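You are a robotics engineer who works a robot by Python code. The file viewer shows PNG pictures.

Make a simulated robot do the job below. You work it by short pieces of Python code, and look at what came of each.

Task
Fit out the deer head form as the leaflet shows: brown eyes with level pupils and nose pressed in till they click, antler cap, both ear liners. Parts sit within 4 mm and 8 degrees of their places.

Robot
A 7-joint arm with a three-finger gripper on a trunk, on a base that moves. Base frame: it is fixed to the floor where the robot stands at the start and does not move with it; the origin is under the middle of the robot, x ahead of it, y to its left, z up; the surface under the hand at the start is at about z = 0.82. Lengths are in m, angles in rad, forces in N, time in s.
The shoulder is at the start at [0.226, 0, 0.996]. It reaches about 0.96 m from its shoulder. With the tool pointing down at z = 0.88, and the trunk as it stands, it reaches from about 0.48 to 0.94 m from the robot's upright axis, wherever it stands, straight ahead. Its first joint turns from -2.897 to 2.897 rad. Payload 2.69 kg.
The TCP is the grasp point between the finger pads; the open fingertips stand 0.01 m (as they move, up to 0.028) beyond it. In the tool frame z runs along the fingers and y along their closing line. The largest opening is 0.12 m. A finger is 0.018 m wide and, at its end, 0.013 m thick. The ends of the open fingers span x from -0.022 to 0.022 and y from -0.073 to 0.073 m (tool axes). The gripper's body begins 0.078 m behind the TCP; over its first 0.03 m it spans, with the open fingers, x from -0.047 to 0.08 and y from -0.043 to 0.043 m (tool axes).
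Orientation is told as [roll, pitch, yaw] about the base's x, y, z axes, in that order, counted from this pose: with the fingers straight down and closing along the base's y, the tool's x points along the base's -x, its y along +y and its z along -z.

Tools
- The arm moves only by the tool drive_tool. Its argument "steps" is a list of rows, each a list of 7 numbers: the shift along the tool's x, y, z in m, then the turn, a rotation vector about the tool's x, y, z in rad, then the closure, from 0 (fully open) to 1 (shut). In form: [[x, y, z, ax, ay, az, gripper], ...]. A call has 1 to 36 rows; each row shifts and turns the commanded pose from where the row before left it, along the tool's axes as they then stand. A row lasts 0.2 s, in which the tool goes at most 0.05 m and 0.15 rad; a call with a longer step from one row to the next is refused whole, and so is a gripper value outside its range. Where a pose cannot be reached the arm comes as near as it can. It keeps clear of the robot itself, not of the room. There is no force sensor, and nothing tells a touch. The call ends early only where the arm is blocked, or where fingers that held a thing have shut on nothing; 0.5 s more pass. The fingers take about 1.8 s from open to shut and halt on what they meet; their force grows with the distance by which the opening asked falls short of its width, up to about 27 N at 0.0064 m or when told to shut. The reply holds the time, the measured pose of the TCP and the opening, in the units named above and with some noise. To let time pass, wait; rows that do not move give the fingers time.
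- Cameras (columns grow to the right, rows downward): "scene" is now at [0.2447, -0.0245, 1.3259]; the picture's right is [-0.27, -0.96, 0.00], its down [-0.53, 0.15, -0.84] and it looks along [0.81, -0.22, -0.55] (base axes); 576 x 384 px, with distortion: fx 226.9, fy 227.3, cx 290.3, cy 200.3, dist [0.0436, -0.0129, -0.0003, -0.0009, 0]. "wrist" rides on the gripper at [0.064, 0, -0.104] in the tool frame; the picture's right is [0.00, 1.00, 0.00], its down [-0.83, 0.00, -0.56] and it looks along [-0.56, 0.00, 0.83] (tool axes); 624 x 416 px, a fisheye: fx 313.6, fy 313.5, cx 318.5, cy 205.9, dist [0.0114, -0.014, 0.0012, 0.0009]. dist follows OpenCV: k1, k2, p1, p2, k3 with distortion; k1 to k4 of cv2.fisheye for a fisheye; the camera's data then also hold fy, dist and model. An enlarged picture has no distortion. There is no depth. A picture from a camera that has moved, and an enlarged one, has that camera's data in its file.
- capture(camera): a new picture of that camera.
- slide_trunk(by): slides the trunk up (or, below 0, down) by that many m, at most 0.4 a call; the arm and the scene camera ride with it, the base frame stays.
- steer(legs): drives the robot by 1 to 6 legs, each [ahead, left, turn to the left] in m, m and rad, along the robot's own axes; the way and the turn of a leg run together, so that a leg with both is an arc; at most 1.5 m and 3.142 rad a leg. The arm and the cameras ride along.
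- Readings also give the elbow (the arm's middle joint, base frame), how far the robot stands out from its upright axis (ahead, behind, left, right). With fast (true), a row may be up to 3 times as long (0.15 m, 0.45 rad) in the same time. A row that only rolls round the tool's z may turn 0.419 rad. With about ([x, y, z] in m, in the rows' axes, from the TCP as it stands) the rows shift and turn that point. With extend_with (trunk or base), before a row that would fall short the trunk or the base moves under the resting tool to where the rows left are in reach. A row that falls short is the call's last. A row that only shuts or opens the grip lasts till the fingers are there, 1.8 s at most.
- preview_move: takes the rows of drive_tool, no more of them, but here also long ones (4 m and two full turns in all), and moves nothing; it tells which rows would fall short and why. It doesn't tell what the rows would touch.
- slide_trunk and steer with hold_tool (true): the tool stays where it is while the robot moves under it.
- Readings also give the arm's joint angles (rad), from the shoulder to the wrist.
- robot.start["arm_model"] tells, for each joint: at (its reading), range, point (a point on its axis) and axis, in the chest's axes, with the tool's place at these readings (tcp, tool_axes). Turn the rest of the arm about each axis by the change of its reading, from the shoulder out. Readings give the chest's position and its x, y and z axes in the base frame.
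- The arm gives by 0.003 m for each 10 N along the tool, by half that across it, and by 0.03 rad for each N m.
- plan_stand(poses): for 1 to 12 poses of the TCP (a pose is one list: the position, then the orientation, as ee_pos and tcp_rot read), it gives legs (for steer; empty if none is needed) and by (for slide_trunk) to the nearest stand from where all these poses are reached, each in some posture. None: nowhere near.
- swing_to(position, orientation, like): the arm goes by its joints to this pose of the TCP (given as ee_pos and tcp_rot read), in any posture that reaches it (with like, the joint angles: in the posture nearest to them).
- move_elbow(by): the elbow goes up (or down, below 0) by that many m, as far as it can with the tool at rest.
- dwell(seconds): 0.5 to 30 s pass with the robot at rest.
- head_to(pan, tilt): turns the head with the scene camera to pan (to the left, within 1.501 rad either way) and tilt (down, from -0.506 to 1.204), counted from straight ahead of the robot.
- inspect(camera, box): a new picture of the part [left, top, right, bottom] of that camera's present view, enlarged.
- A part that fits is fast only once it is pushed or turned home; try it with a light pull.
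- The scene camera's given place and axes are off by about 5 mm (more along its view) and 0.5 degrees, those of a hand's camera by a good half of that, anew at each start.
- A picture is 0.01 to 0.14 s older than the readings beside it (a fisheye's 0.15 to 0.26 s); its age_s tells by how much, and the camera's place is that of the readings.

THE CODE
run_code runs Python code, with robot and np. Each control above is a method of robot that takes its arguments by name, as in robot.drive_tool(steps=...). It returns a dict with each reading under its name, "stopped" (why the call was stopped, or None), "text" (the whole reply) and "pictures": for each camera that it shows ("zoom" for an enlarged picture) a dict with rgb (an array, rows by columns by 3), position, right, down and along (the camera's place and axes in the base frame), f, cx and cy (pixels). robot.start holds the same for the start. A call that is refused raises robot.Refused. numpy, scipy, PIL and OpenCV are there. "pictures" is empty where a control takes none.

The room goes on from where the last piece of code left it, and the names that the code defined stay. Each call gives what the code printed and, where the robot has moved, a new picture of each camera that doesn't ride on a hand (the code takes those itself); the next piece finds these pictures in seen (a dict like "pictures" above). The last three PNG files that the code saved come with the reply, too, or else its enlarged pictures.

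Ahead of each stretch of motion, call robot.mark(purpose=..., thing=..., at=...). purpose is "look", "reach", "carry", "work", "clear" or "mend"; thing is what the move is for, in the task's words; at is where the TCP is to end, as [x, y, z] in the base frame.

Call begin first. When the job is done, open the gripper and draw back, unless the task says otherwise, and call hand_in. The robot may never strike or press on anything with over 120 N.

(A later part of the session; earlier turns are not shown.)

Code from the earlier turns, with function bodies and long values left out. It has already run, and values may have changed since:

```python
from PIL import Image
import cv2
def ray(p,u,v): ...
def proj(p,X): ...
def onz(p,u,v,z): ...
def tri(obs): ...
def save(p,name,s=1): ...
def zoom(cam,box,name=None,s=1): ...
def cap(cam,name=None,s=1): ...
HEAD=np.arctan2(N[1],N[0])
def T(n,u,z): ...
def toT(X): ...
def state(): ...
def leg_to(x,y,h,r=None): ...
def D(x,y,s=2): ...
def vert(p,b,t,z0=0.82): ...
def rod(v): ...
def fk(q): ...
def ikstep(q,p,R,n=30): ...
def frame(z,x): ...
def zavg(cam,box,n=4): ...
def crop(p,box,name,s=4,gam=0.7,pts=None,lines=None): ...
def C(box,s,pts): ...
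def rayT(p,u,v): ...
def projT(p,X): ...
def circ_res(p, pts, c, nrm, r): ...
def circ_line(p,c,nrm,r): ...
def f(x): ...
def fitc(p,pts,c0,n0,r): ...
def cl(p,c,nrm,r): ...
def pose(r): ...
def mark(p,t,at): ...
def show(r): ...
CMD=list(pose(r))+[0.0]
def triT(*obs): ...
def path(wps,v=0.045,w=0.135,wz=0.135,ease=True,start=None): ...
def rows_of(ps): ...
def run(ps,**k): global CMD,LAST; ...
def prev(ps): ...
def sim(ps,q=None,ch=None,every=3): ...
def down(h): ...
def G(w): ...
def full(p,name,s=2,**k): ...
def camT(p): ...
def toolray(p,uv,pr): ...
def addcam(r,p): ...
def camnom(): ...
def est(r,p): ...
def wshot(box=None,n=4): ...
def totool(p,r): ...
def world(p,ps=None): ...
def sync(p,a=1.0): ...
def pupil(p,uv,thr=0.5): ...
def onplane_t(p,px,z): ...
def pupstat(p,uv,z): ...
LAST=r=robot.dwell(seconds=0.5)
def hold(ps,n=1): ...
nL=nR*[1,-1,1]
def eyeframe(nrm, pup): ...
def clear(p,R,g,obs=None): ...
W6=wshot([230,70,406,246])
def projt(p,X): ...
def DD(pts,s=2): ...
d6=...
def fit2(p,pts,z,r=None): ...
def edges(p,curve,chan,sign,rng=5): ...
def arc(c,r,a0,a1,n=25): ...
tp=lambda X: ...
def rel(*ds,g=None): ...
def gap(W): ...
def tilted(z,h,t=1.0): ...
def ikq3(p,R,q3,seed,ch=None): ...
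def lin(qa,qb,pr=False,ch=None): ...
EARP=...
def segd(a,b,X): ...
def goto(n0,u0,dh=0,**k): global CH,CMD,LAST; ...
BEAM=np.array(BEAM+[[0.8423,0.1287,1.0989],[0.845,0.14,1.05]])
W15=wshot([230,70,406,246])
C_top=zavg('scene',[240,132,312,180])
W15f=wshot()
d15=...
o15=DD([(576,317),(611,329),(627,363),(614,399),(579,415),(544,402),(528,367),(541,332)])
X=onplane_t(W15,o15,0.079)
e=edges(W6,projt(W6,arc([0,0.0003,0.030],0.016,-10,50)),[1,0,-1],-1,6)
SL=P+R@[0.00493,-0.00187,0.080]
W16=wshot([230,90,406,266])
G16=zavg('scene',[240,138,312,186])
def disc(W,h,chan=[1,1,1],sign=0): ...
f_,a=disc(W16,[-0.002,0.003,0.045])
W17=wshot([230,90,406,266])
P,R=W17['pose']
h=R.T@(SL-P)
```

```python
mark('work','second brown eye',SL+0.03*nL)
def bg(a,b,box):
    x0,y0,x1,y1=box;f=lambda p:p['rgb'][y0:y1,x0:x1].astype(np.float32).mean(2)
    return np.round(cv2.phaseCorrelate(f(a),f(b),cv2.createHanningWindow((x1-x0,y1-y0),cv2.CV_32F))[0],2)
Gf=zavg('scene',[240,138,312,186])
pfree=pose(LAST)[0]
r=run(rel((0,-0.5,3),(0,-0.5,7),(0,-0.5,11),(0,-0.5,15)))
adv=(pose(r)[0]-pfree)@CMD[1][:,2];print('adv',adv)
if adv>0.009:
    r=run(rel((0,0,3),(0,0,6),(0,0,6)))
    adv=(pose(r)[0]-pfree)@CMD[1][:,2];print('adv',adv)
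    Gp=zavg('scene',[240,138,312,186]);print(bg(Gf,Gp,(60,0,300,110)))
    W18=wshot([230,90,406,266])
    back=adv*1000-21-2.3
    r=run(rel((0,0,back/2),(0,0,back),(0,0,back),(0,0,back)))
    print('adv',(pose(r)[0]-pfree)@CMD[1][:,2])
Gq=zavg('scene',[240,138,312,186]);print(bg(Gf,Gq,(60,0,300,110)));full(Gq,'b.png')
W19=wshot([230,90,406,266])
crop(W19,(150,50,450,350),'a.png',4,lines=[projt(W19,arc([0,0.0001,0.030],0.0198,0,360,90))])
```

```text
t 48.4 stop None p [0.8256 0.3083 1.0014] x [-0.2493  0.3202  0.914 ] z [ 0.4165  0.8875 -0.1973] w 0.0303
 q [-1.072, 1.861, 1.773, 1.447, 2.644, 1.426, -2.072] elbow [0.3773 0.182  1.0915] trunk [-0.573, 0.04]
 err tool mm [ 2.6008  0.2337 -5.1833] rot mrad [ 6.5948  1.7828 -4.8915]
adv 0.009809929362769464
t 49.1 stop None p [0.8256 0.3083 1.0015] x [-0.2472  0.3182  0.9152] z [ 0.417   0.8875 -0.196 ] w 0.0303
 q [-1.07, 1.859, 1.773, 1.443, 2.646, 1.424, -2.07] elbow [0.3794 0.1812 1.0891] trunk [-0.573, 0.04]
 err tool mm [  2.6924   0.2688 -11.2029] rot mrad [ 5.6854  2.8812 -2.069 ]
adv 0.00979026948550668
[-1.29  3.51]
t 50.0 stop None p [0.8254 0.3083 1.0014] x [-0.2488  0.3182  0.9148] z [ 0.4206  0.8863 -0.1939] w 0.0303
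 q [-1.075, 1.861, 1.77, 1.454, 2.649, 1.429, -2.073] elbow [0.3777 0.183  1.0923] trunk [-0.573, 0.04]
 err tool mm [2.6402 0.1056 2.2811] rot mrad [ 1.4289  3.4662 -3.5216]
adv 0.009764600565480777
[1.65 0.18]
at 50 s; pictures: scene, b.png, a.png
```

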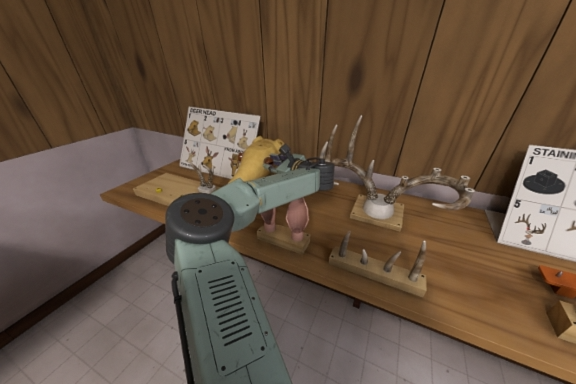

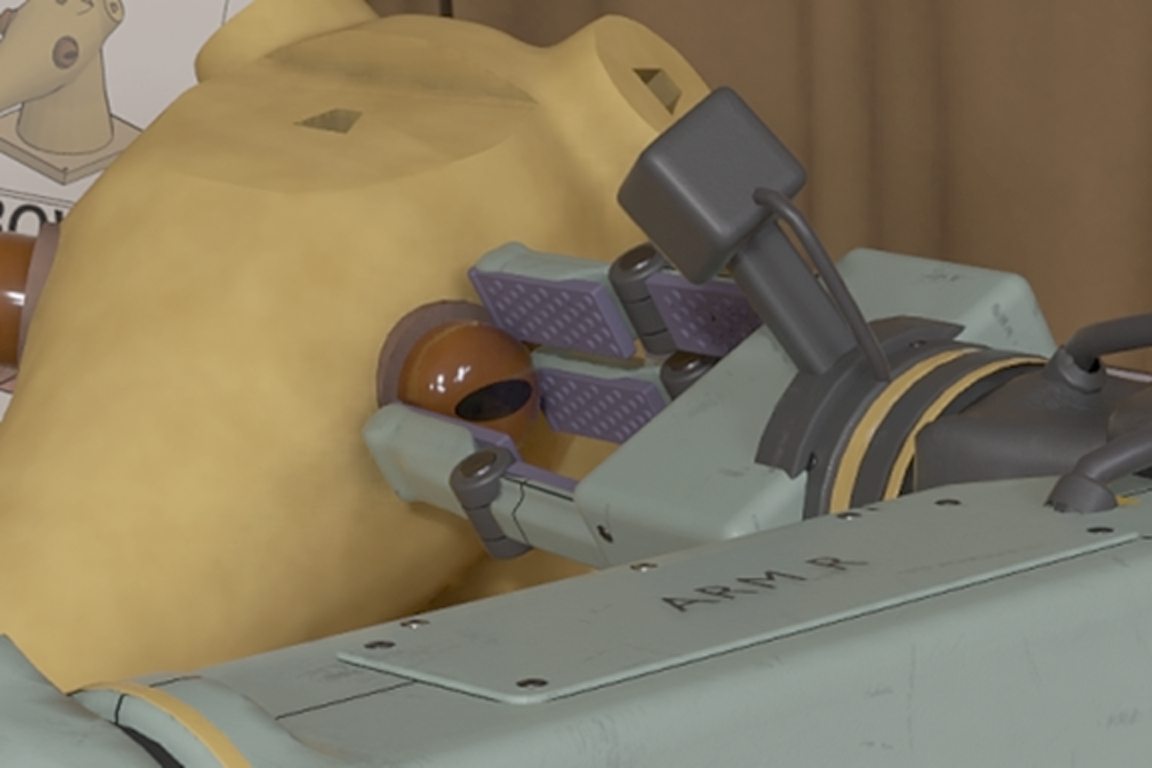

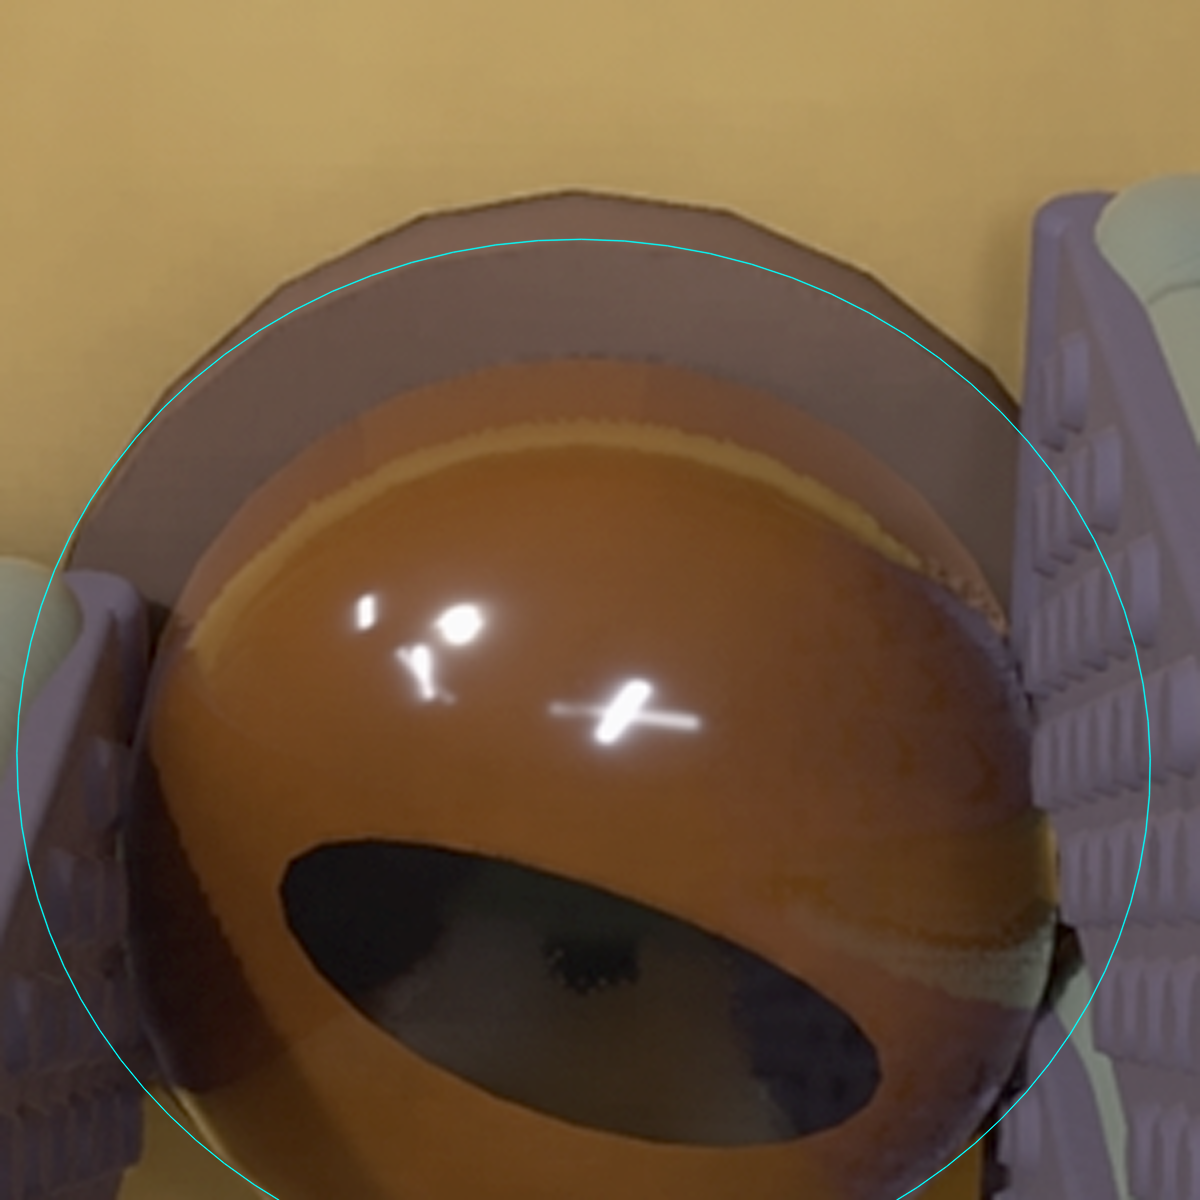

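```python
NO=np.array([0.680,0.567,0.851]);SN=np.array([0.698,0.3925,0.946])
RN=tilted([1,0,0],90);print(RN)
qn=np.array(LAST['joint angles']);go=G(0.058)
ps0=rel((0,0,2),(0,0,2,G(0.045)),(3,0,-8,G(0.045)),(14,0,-24,G(0.045)))
for n0,u0 in [(0,0.1),(-0.03,0.12),(-0.06,0.16),(-0.1,0.22),(-0.14,0.3)]:
    ch=np.array([n0+0.1258,u0,0.9958]);print('---',n0,u0)
    q,e,m=ikq3(NO+[0,0,0.03],down(90),1.7,[-1.3,1.9,0,1.1,1.1,1.5,-1.3],ch);print(np.round(q,2),e,m)
    pp=path([([0.66,0.55,0.95],tilted([1,0,0],90,0.05),go),([0.61,0.46,0.975],tilted([1,0,0],90,0.55),go),(SN-[0.09,0,0],RN,go),(SN-[0.03,0,0],RN,go)],start=[NO+[0,0,0.03],down(90),go])
    sim(pp,q,ch,every=4)
```

```text
[[ 0.  0.  1.]
 [ 1. -0.  0.]
 [ 0.  1. -0.]]
--- 0 0.1
[-1.31  1.85  1.7   1.02  1.26  1.61 -1.27] 5.127043043776683e-09 0.3118318220522145
0 [0.675 0.563 0.901] [-1.34  1.88  1.67  1.05  1.25  1.62 -1.28] 0.0 elb [0.338 0.427 1.102]
4 [0.632 0.512 0.968] [-1.79  1.91  1.41  1.62  1.17  1.29 -1.45] 0.0 elb [0.186 0.437 1.121]
8 [0.61  0.453 0.974] [-2.13  1.69  1.31  2.1   1.34  0.8  -1.58] 0.0 elb [0.067 0.421 1.048]
12 [0.608 0.397 0.949] [-2.3   1.34  1.53  2.38  1.9   0.33 -1.78] 0.0 elb [0.019 0.386 0.917]
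15 [0.668 0.392 0.946] [-2.12  1.07  1.5   2.29  2.16  0.38 -1.8 ] 0.0 elb [0.091 0.39  0.827]
--- -0.03 0.12
[-1.23  1.84  1.7   0.97  1.27  1.62 -1.3 ] 2.536717063741431e-09 0.3214789697405058
0 [0.675 0.563 0.901] [-1.26  1.87  1.68  1.01  1.26  1.63 -1.31] 0.0 elb [0.334 0.438 1.099]
4 [0.632 0.512 0.968] [-1.71  1.91  1.42  1.61  1.19  1.28 -1.51] 0.0 elb [0.182 0.459 1.122]
8 [0.61  0.453 0.974] [-2.05  1.72  1.32  2.1   1.41  0.78 -1.7 ] 0.0 elb [0.064 0.451 1.059]
12 [0.608 0.397 0.949] [-2.19  1.32  1.52  2.39  2.18  0.4  -2.03] 0.0 elb [0.022 0.425 0.908]
15 [0.668 0.392 0.946] [-2.01  1.08  1.49  2.28  2.4   0.41 -2.02] 0.0 elb [0.092 0.423 0.828]
--- -0.06 0.16
[-1.17  1.85  1.7   0.99  1.27  1.62 -1.38] 1.4422457155115946e-08 0.3173870103889047
0 [0.675 0.563 0.901] [-1.2   1.88  1.68  1.03  1.25  1.62 -1.4 ] 0.0 elb [0.324 0.468 1.1  ]
4 [0.632 0.512 0.968] [-1.64  1.93  1.42  1.64  1.22  1.26 -1.62] 0.0 elb [0.178 0.497 1.128]
8 [0.61  0.453 0.974] [-1.96  1.79  1.35  2.14  1.52  0.74 -1.89] 0.0 elb [0.064 0.496 1.081]
12 [0.608 0.397 0.949] [-2.06  1.3   1.52  2.43  2.47  0.51 -2.31] 0.0 elb [0.033 0.483 0.901]
15 [0.668 0.392 0.946] [-1.89  1.07  1.5   2.3   2.68  0.5  -2.27] 0.0 elb [0.101 0.473 0.827]
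--- -0.1 0.22
[-1.07  1.85  1.7   1.    1.27  1.61 -1.5 ] 5.825399974447695e-12 0.31494524617641684
0 [0.675 0.563 0.901] [-1.09  1.88  1.68  1.04  1.25  1.62 -1.51] 0.0 elb [0.315 0.51  1.102]
4 [0.632 0.512 0.968] [-1.52  1.95  1.43  1.67  1.26  1.25 -1.78] 0.0 elb [0.178 0.55  1.135]
8 [0.61  0.453 0.974] [-1.82  1.88  1.38  2.18  1.69  0.72 -2.19] 0.0001 elb [0.075 0.559 1.111]
12 [0.608 0.397 0.949] [-1.85  1.34  1.54  2.46  2.78  0.68 -2.64] 0.0 elb [0.062 0.567 0.915]
15 [0.668 0.392 0.946] [-1.67  0.95  1.44  2.31  2.84  0.68 -2.3 ] 0.0 elb [0.131 0.517 0.79 ]
--- -0.14 0.3
[-0.94  1.85  1.7   1.02  1.26  1.61 -1.64] 1.011018332126522e-08 0.3118266491771233
0 [0.675 0.563 0.901] [-0.96  1.88  1.68  1.06  1.25  1.62 -1.66] 0.0 elb [0.311 0.562 1.103]
4 [0.632 0.512 0.968] [-1.36  1.98  1.44  1.69  1.31  1.24 -1.97] 0.0 elb [0.19  0.613 1.143]
8 [0.61  0.453 0.974] [-1.61  1.96  1.4   2.21  1.88  0.78 -2.52] 0.0 elb [0.108 0.632 1.138]
12 [0.608 0.397 0.949] [-1.53  1.06  1.44  2.47  2.86  1.01 -2.47] 0.0 elb [0.132 0.616 0.825]
15 [0.668 0.392 0.946] [-0.8   0.34  0.59  2.29  2.86  0.98 -1.6 ] 0.0001 elb [0.203 0.392 0.666]
at 50 s; pictures: none, as the robot has not moved
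```

```python
def chest(r=None):
    r=r or LAST;return toT(np.array(r['chest position'])),rod([0,0,r['robot x, y, heading'][2]-HEAD])
def stand(n0,u0,dh,dz=0):
    Rz=rod([0,0,dh]);return np.array([n0,u0,0.9958+dz])+Rz@[0.1258,0,0],Rz
def sim(ps,q=None,st=None,every=3):
    q=np.array(LAST['joint angles'] if q is None else q);ch,Rz=st or chest()
    for i,(p,R,g) in enumerate(ps):
        q,e=ikstep(q,Rz.T@(p-ch),Rz.T@R)
        if i%every==0 or i==len(ps)-1: print(i,np.round(p,3),np.round(q,2),round(e,4),'elb',np.round(Rz@fk(q)[2][3]+ch,3))
    return q
ps=ps0+path([([0.80,0.265,1.06],tilted(-nL,82,0.8),G(0.05)),([0.78,0.235,1.10],tilted(-nL,72,0.4),G(0.06))],start=ps0[-1])
print(np.array([clear(*x,np.vstack([BEAM,EARP])).min() for x in ps]));sim(ps)
mark('clear','second brown eye',ps[-1][0])
r=run(ps)
Gq=zavg('scene',[240,138,312,186]);full(Gq,'b.png')
mark('reach','nose',NO+[0,0,0.03])
r=goto(0.0,0.025,np.radians(22))
```

```text
[0.0248 0.0248 0.0256 0.0279 0.0358 0.0388 0.045  0.0449 0.0487 0.057  0.064  0.0642]
0 [0.826 0.307 0.999] [-1.07  1.86  1.77  1.46  2.65  1.43 -2.07] 0.0 elb [0.378 0.183 1.092]
3 [0.811 0.289 1.017] [-1.1   1.89  1.74  1.54  2.62  1.49 -2.07] 0.0 elb [0.368 0.185 1.104]
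6 [0.799 0.263 1.062] [-1.1   1.96  1.54  1.45  2.26  1.54 -1.76] 0.0 elb [0.364 0.175 1.133]
9 [0.786 0.242 1.093] [-1.02  1.99  1.39  1.19  1.94  1.67 -1.41] 0.0 elb [0.38  0.156 1.15 ]
11 [0.78  0.235 1.1  ] [-0.95  2.    1.36  1.    1.83  1.76 -1.25] 0.0 elb [0.397 0.139 1.154]
t 53.3 stop None p [0.7796 0.2357 1.1002] x [0.2444 0.8205 0.5167] z [ 0.2236  0.4708 -0.8534] w 0.0604
 q [-0.958, 1.997, 1.349, 1.002, 1.84, 1.765, -1.246] elbow [0.3978 0.1389 1.1528] trunk [-0.573, 0.04]
 err tool mm [ 0.5775 -0.624   0.0658] rot mrad [ 1.2998 -0.7227 -2.0491]
t 55.2 stop None p [0.6417 0.6434 1.1009] x [-0.0697  0.8533  0.5167] z [ 0.0387  0.5199 -0.8534] w 0.0604
 q [-0.955, 1.998, 1.351, 0.997, 1.84, 1.766, -1.243] elbow [0.3197 0.4149 1.1536] trunk [-0.573, 0.04]
chest [0.1167 0.072  0.9953] 0.36971032958188105
at 55 s; pictures: scene, b.png
```

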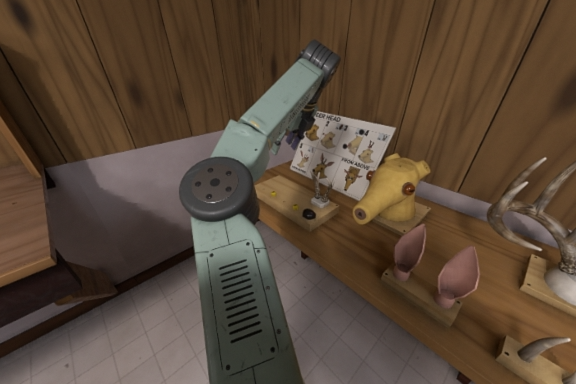

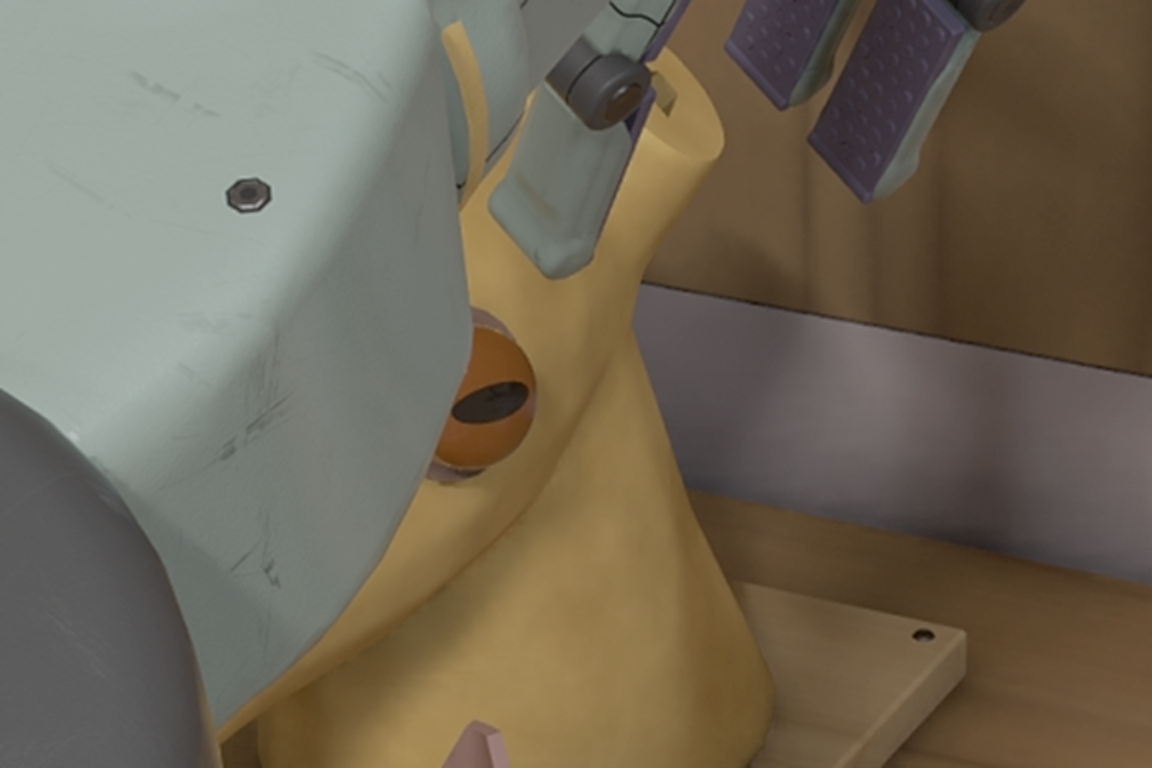

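```python
go=G(0.056)
ps=path([([0.66,0.59,0.99],tilted([0,0.15,-1],91),go),(NO+[0,0,0.065],down(90),go)])
pp=path([([0.66,0.55,0.95],tilted([1,0,0],90,0.05),go),([0.61,0.46,0.975],tilted([1,0,0],90,0.55),go),(SN-[0.10,0,0],RN,go),(SN-[0.03,0,0],RN,go)],start=[NO+[0,0,0.03],down(90),go])
prev(ps+[[NO+[0,0,0.03],down(90),go]]+pp);sim(ps+pp);print(np.array([clear(*x).min() for x in ps]))
W20=wshot();full(W20,'a.png')
D_np=zavg('scene',[270,170,354,226]);full(D_np,'b.png')
D_top=zavg('scene',[345,145,453,217]);full(D_top,'c.png')
D_ear=zavg('scene',[360,215,525,325])
```

```text
23 every row is in reach
0 [0.643 0.634 1.084] [-0.96  1.98  1.35  1.    1.79  1.79 -1.25] 0.0 elb [0.323 0.417 1.146]
3 [0.663 0.585 0.975] [-0.9   1.83  1.36  0.95  1.59  1.85 -1.27] 0.0 elb [0.345 0.429 1.094]
6 [0.675 0.563 0.901] [-0.92  1.69  1.35  1.02  1.58  1.81 -1.32] 0.0 elb [0.343 0.441 1.047]
9 [0.642 0.527 0.963] [-1.18  1.64  1.14  1.45  1.53  1.71 -1.5 ] 0.0 elb [0.25  0.466 1.034]
12 [0.617 0.48  0.974] [-1.42  1.42  1.02  1.89  1.59  1.45 -1.63] 0.0 elb [0.162 0.465 0.961]
15 [0.605 0.435 0.969] [-1.58  1.12  1.03  2.21  1.76  1.18 -1.65] 0.0 elb [0.115 0.428 0.856]
18 [0.598 0.395 0.948] [-1.77  0.7   1.21  2.4   1.92  0.92 -1.45] 0.0001 elb [0.108 0.329 0.728]
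21 [0.668 0.392 0.946] [-1.57  0.65  1.21  2.28  2.09  0.76 -1.45] 0.0 elb [0.159 0.334 0.717]
[0.0809 0.0586 0.044  0.0349 0.0242 0.0183]
at 55 s; pictures: scene, a.png, b.png, c.png
```

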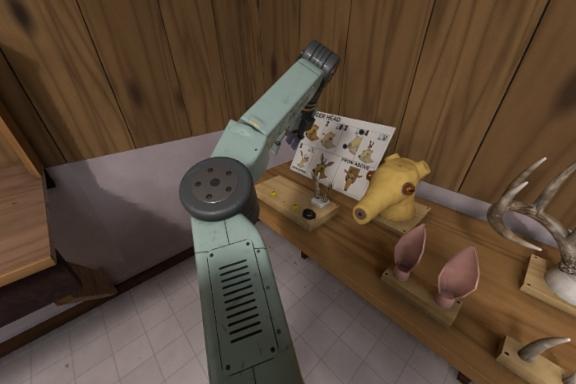

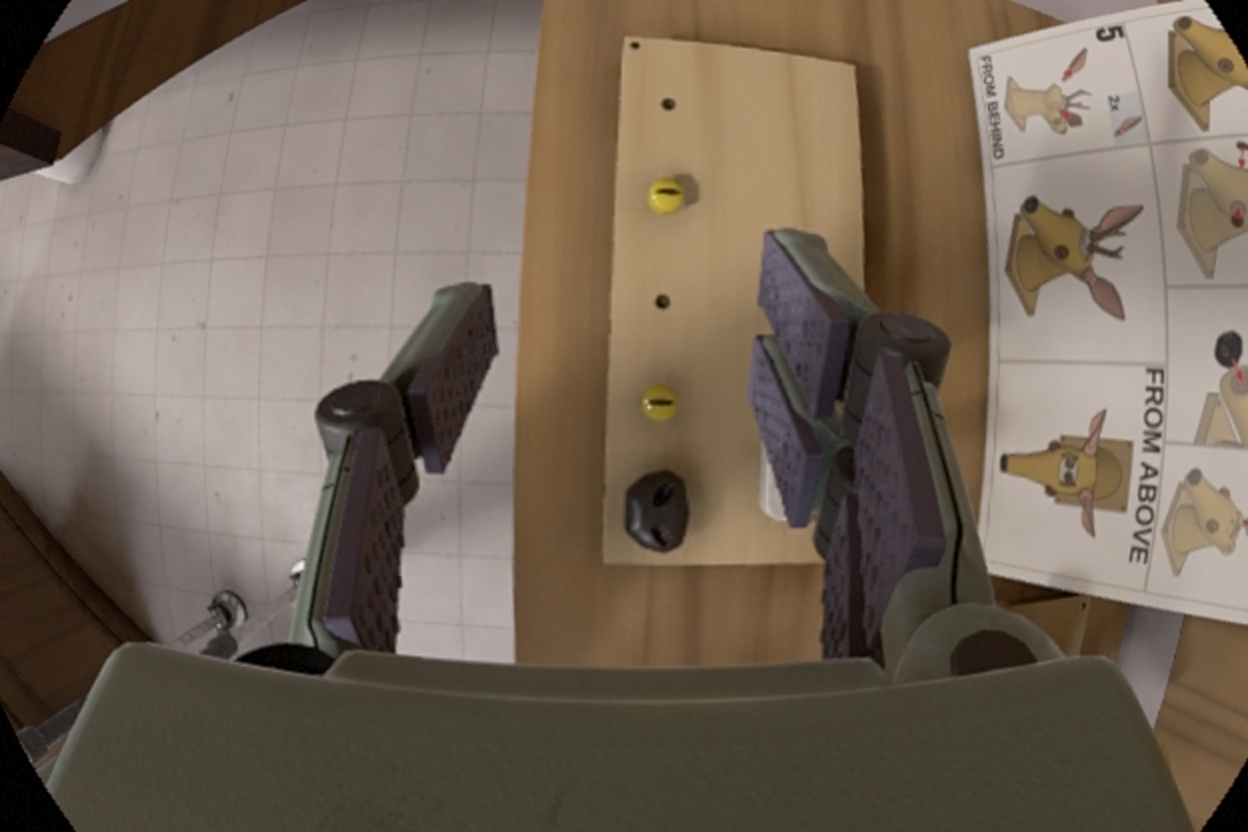

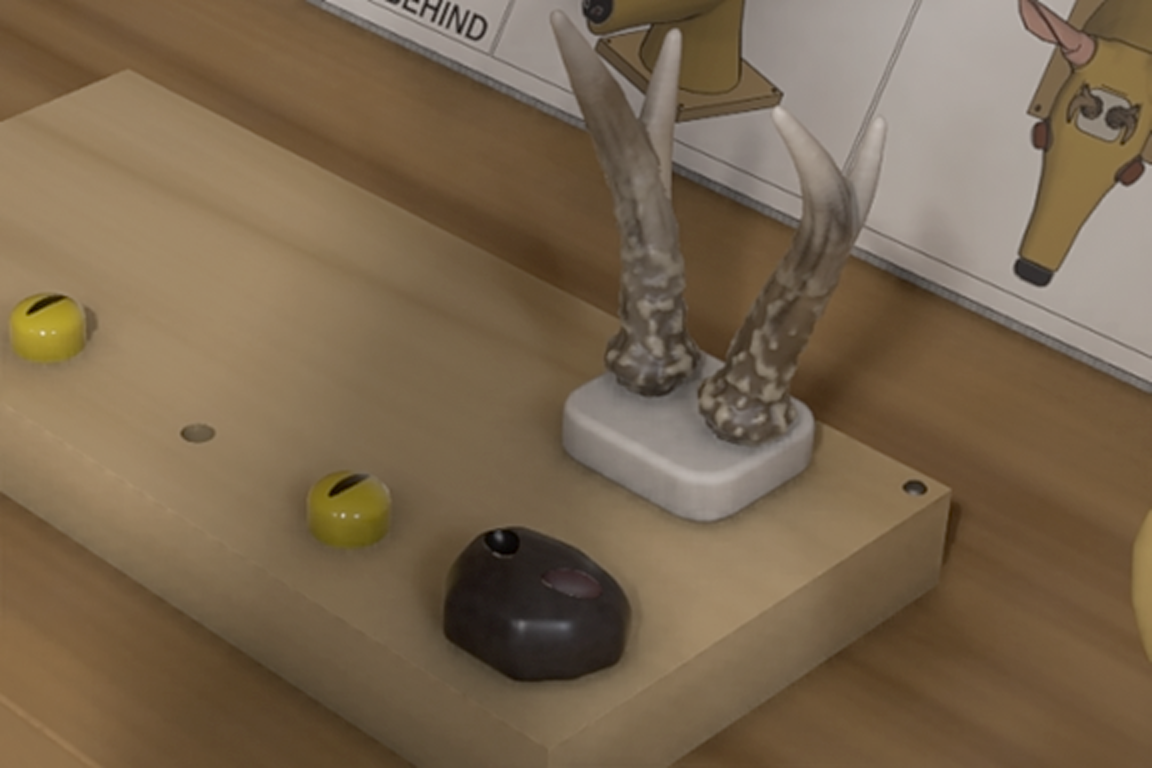

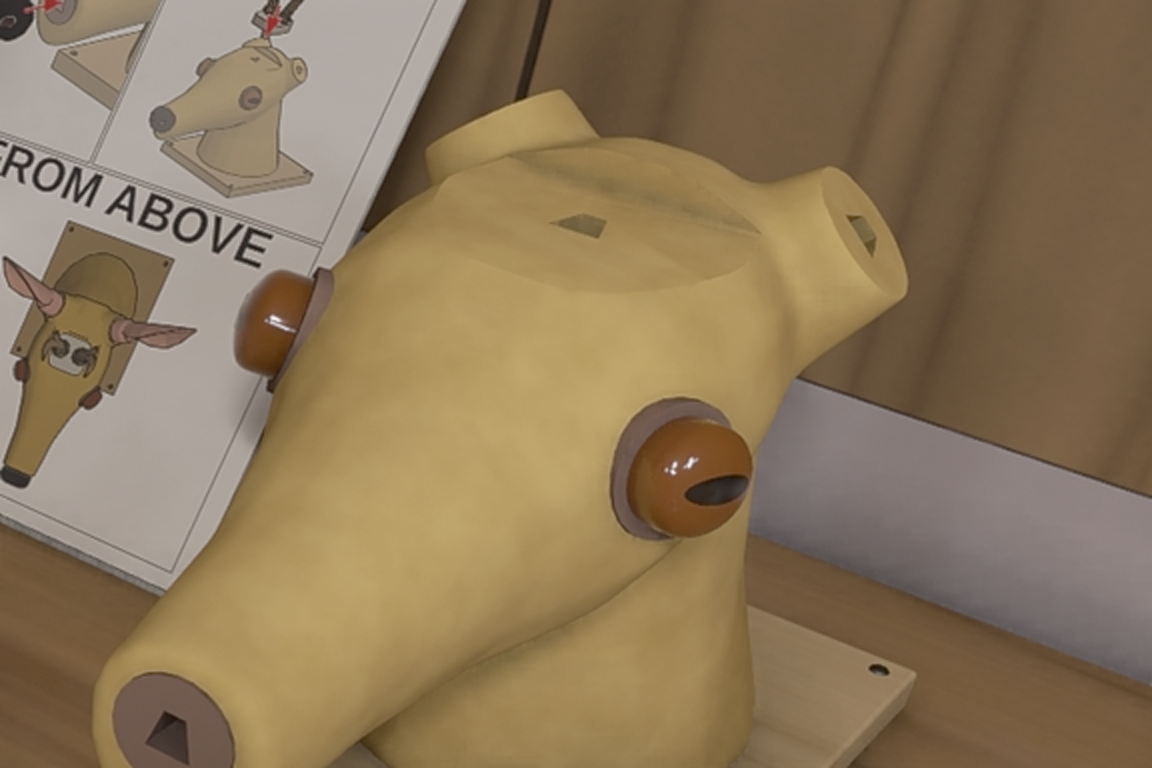

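```python
def rectview(cam,box,name,rot=0):
    p=zavg(cam,box);h,w=p['rgb'].shape[:2]
    d=np.array([(w/2-p['cx'])/p['f'],(h/2-p['cy'])/p['f'],1]);F=frame(d,[1,0,0])
    K=np.array([[p['f'],0,p['cx']],[0,p['f'],p['cy']],[0,0,1]]);f2=p['f']*np.linalg.norm(d)**1.5*1.7
    K2=np.array([[f2,0,500],[0,f2,500],[0,0,1]])
    a=cv2.warpPerspective(p['rgb'],K2@F.T@np.linalg.inv(K),(1000,1000),flags=cv2.INTER_CUBIC)
    Image.fromarray(np.rot90(a,rot)).save(name);return p
L1=rectview('wrist',[490,190,580,280],'a.png',1);L2=rectview('wrist',[490,85,580,175],'b.png',1)
W20n=wshot([295,220,365,290]);full(W20n,'c.png',1.5)
```

```text
at 55 s; pictures: a.png, b.png, c.png
```

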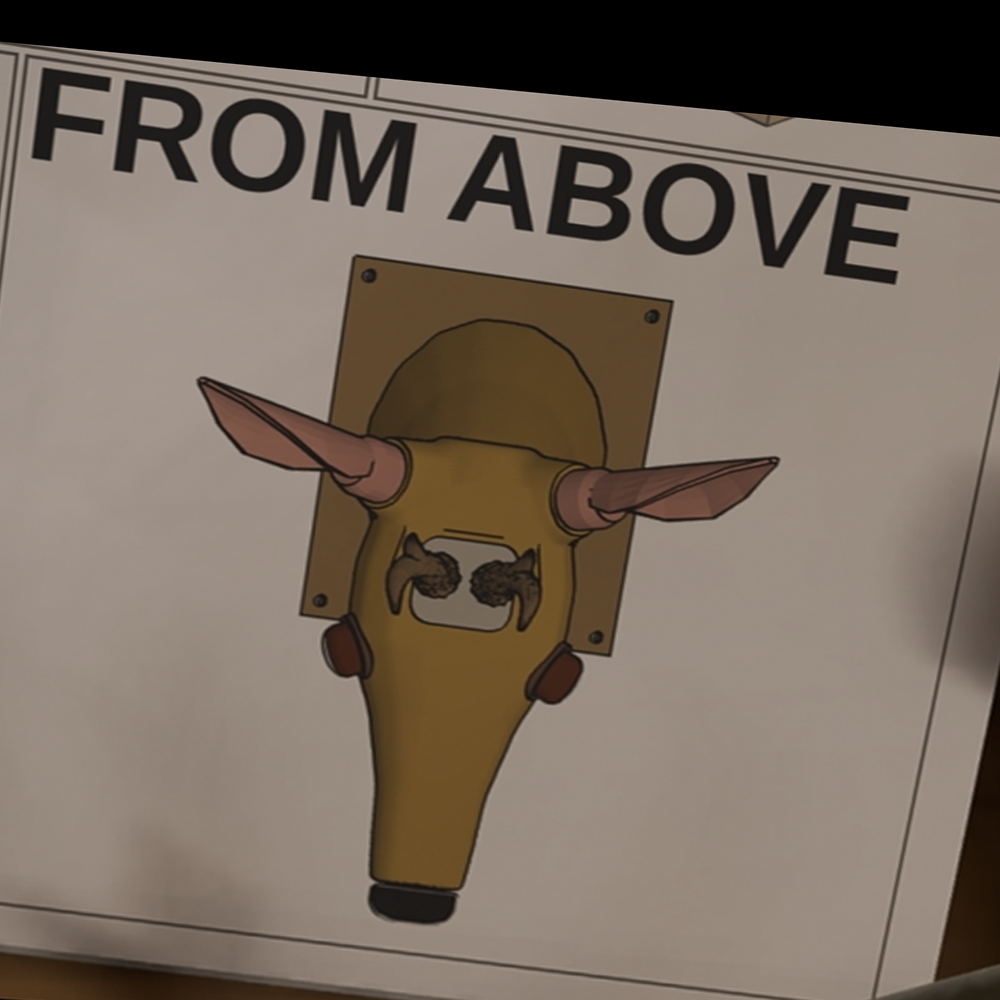

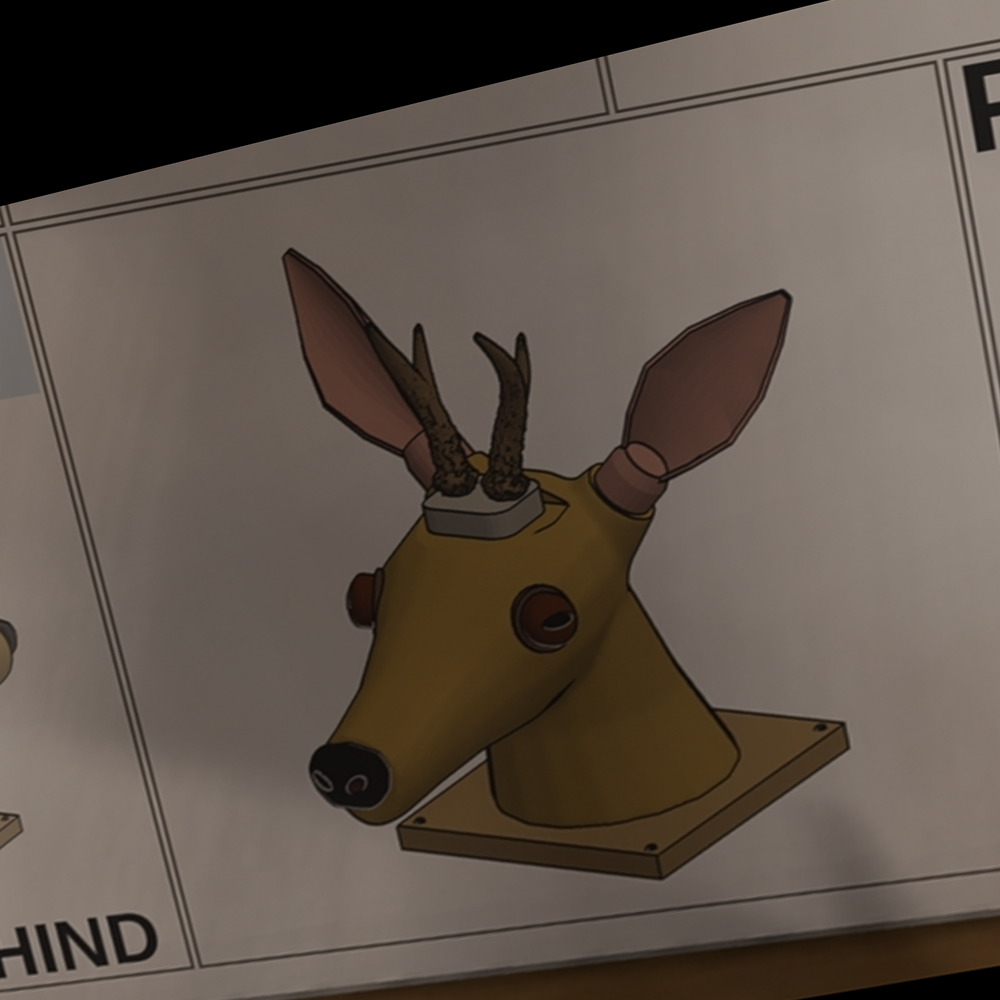

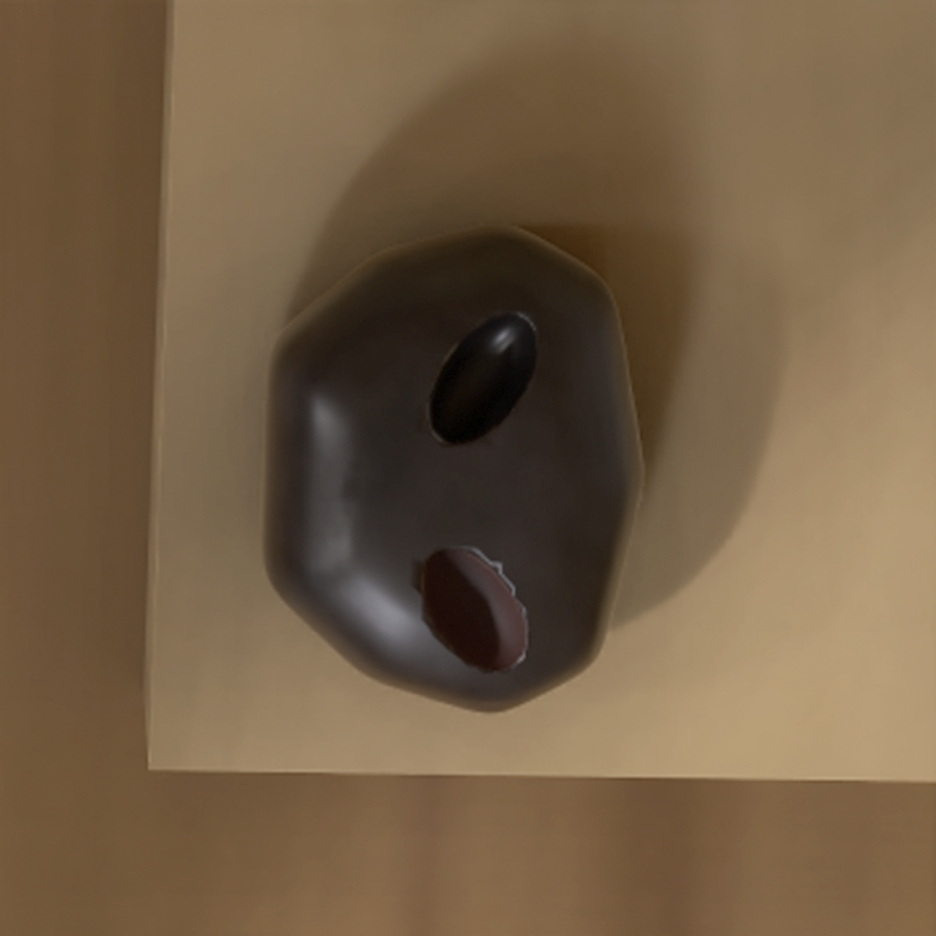

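```python
w=world(W20n)
for uv in [(272,355),(265,570),(644,470),(500,226),(490,713),(149,769),(900,781),(173,20)]:
    print(uv,toT(onz(w,*D(*uv,1.5),0.851)),toT(onz(w,*D(*uv,1.5),0.862)))
NO=np.array([0.6775,0.5675,0.851])
ps=path([([0.66,0.59,0.99],tilted([0,0.15,-1],91),go),(NO+[0,0,0.058],down(90),go)])
r=run(hold(ps,2))
W21=wshot([220,70,416,266]);full(W21,'a.png')
W21f=wshot();full(W21f,'b.png')
```

```text
(272, 355) [0.6588 0.5787 0.851 ] [0.6581 0.5806 0.862 ]
(265, 570) [0.6591 0.5555 0.851 ] [0.6584 0.5581 0.862 ]
(644, 470) [0.6995 0.5675 0.851 ] [0.6976 0.5697 0.862 ]
(500, 226) [0.6827 0.5934 0.851 ] [0.6813 0.5949 0.862 ]
(490, 713) [0.684  0.5406 0.851 ] [0.6826 0.5436 0.862 ]
(149, 769) [0.6476 0.5337 0.851 ] [0.6472 0.5369 0.862 ]
(900, 781) [0.7293 0.5342 0.851 ] [0.7265 0.5374 0.862 ]
(173, 20) [0.6467 0.6142 0.851 ] [0.6464 0.615  0.862 ]
t 57.6 stop None p [0.6774 0.5659 0.9077] x [-0.0015  1.      0.    ] z [-0.003 -0.    -1.   ] w 0.0572
 q [-0.885, 1.721, 1.382, 0.958, 1.553, 1.812, -1.29] elbow [0.3507 0.4332 1.0572] trunk [-0.573, 0.04]
 err tool mm [-1.6356 -0.1172  1.3   ] rot mrad [ 3.     -0.0023 -1.5067]
at 58 s; pictures: scene, a.png, b.png
```

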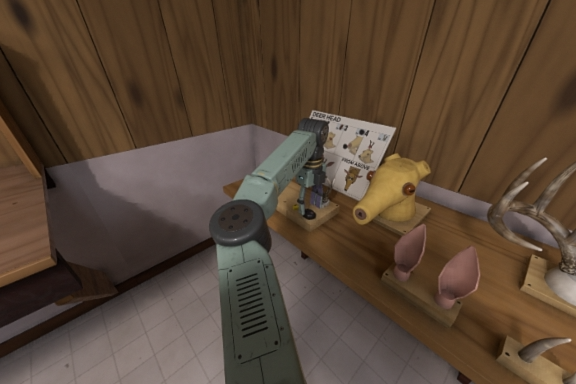

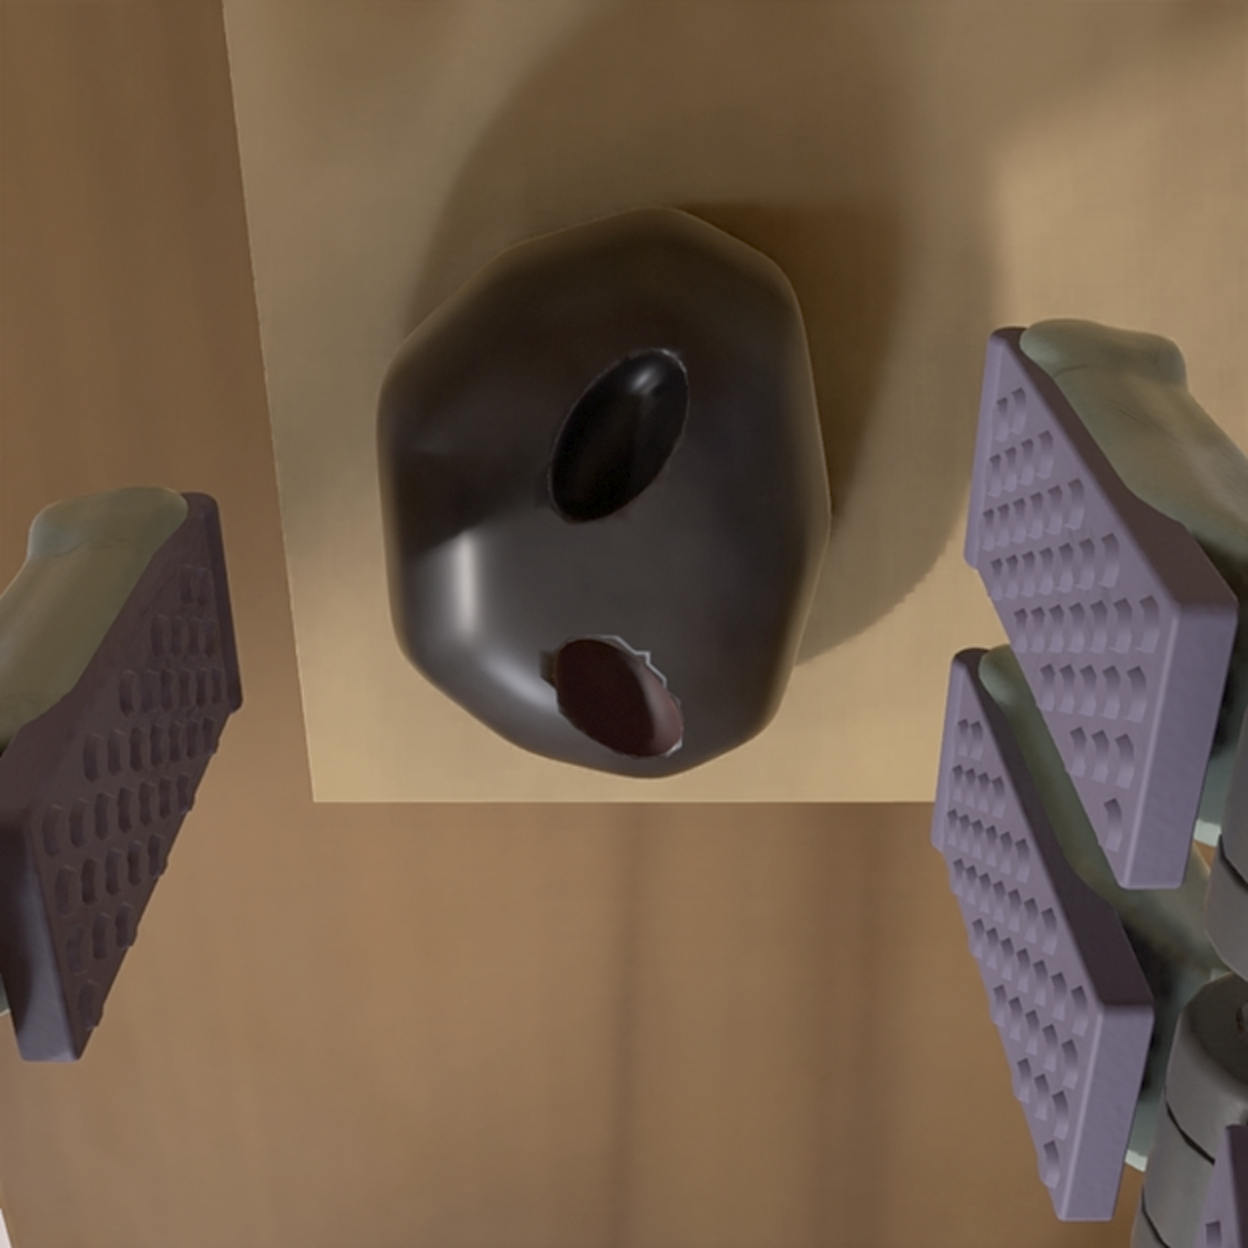

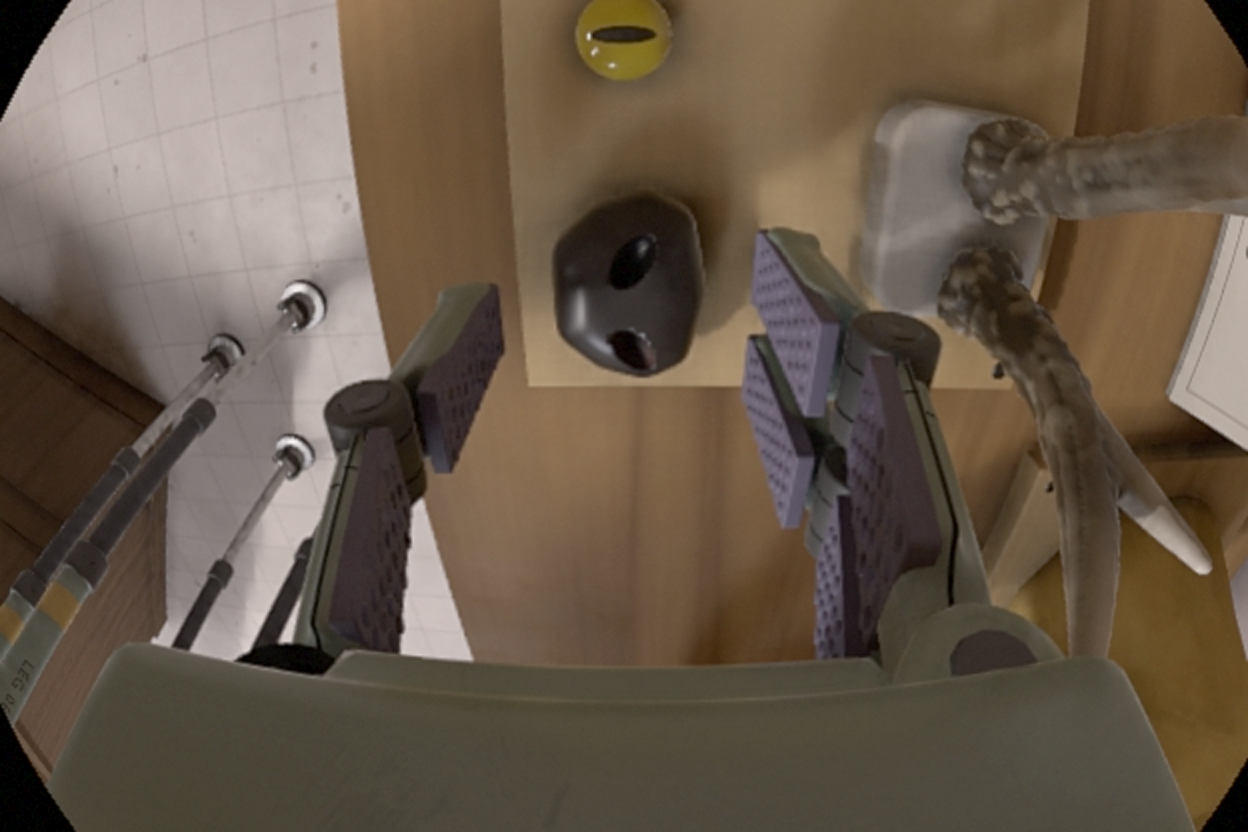

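```python
W21c=wshot([420,30,620,330])
P,R=W21['pose'];print(P);z0=P[2]-0.851
print(triT((world(W21),(314,802)),(world(W20n),(149*4/3,769*4/3))))
print(triT((world(W21),(620,435)),(D_np,(502,541))),triT((world(W21),(618,698)),(D_np,(571,583))))
print(onplane_t(W21,DD([(620,435),(618,698)]),z0-0.0215)*1000)
print(onplane_t(W21,DD([(831,520),(378,420),(392,620),(648,778)]),z0-0.012)*1000)
print(onplane_t(W21,DD([(668,207),(314,802),(930,802),(222,0)]),z0)*1000)
```

```text
[0.6769 0.5667 0.9083]
(array([0.648 , 0.5355, 0.8592]), array([0.0009, 0.0009]))
(array([0.6796, 0.5772, 0.8743]), array([0.0011, 0.0011])) (array([0.6795, 0.5536, 0.8739]), array([0.0011, 0.0011]))
[[ 10.5665   1.9718  35.7726]
 [-13.0305   1.8735  35.7726]]
[[ -0.4841  20.4086  45.2726]
 [  8.3068 -18.4925  45.2726]
 [-10.267  -18.5517  45.2726]
 [-26.7048   4.7399  45.2726]]
[[ 22.9222   5.9961  57.2726]
 [-36.8746 -29.7119  57.2726]
 [-36.576   34.3014  57.2726]
 [ 38.8272 -30.2502  57.2726]]
at 58 s; pictures: 350_zoom.png, 351_zoom.png, 352_zoom.png
```

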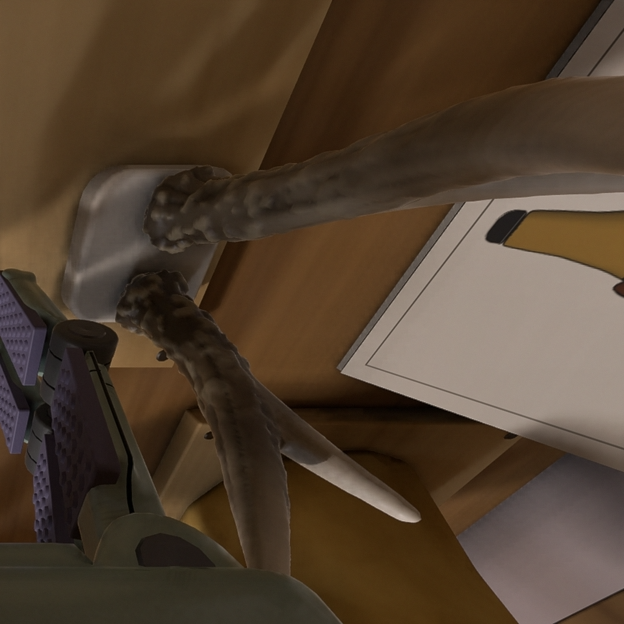

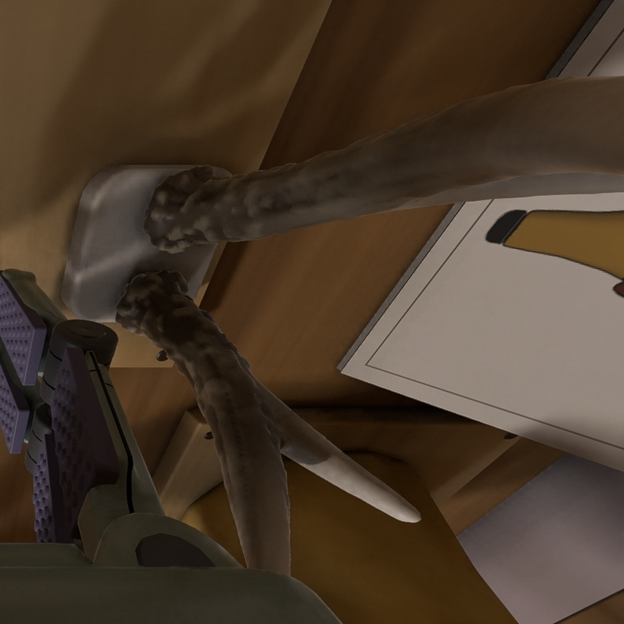

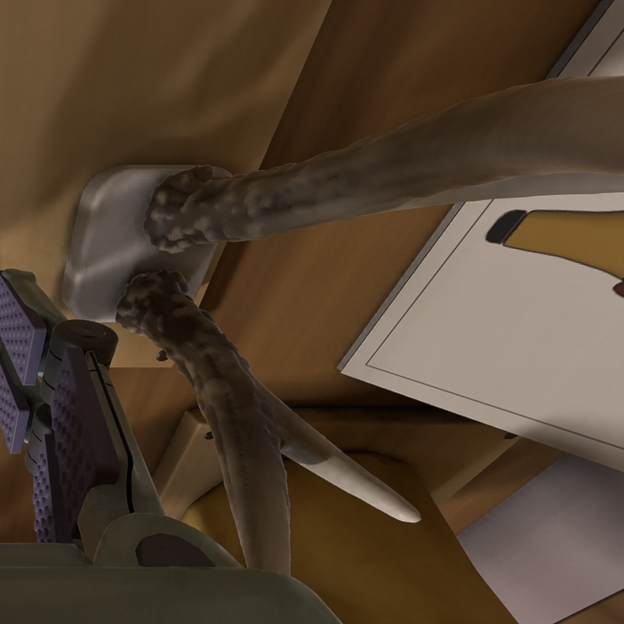

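```python
pg=CMD[0]+CMD[1]@[-0.0012,0.0007,0.0255];Rg=CMD[1];g=G(0.028)
r=run(hold(path([(pg,Rg,G(0.048))],v=0.013))+[[pg,Rg,g]])
W22=wshot([220,70,416,266]);full(W22,'a.png')
assert 0.034<r['grip_width']<0.042
mark('carry','nose',SN-[0.032,0,0])
ps=[[pg+np.array(k),Rg,g] for k in ([0,0,0.006],[0,0,0.02],[-0.002,-0.008,0.05],[-0.005,-0.028,0.07])]
r=run(hold(ps,2))
W23=wshot([220,70,416,266]);full(W23,'b.png')
```

```text
t 59.1 stop None p [0.6781 0.5662 0.8822] x [-0.0005  1.      0.    ] z [-0.003 -0.    -1.   ] w 0.0391
 q [-0.901, 1.686, 1.4, 0.997, 1.567, 1.778, -1.306] elbow [0.3469 0.4392 1.043 ] trunk [-0.573, 0.04]
 err tool mm [-0.0936 -0.0668  1.3   ] rot mrad [ 3.     -0.0008 -0.5067]
t 60.5 stop None p [0.6732 0.5353 0.9547] x [-0.0015  1.      0.    ] z [-0.003 -0.    -1.   ] w 0.0391
 q [-0.911, 1.819, 1.403, 1.038, 1.436, 1.84, -1.367] elbow [0.3413 0.4293 1.0912] trunk [-0.573, 0.04]
 err tool mm [-2.9904  0.0134 -1.2   ] rot mrad [ 3.     -0.0023 -1.5067]
at 60 s; pictures: scene, a.png, b.png
```

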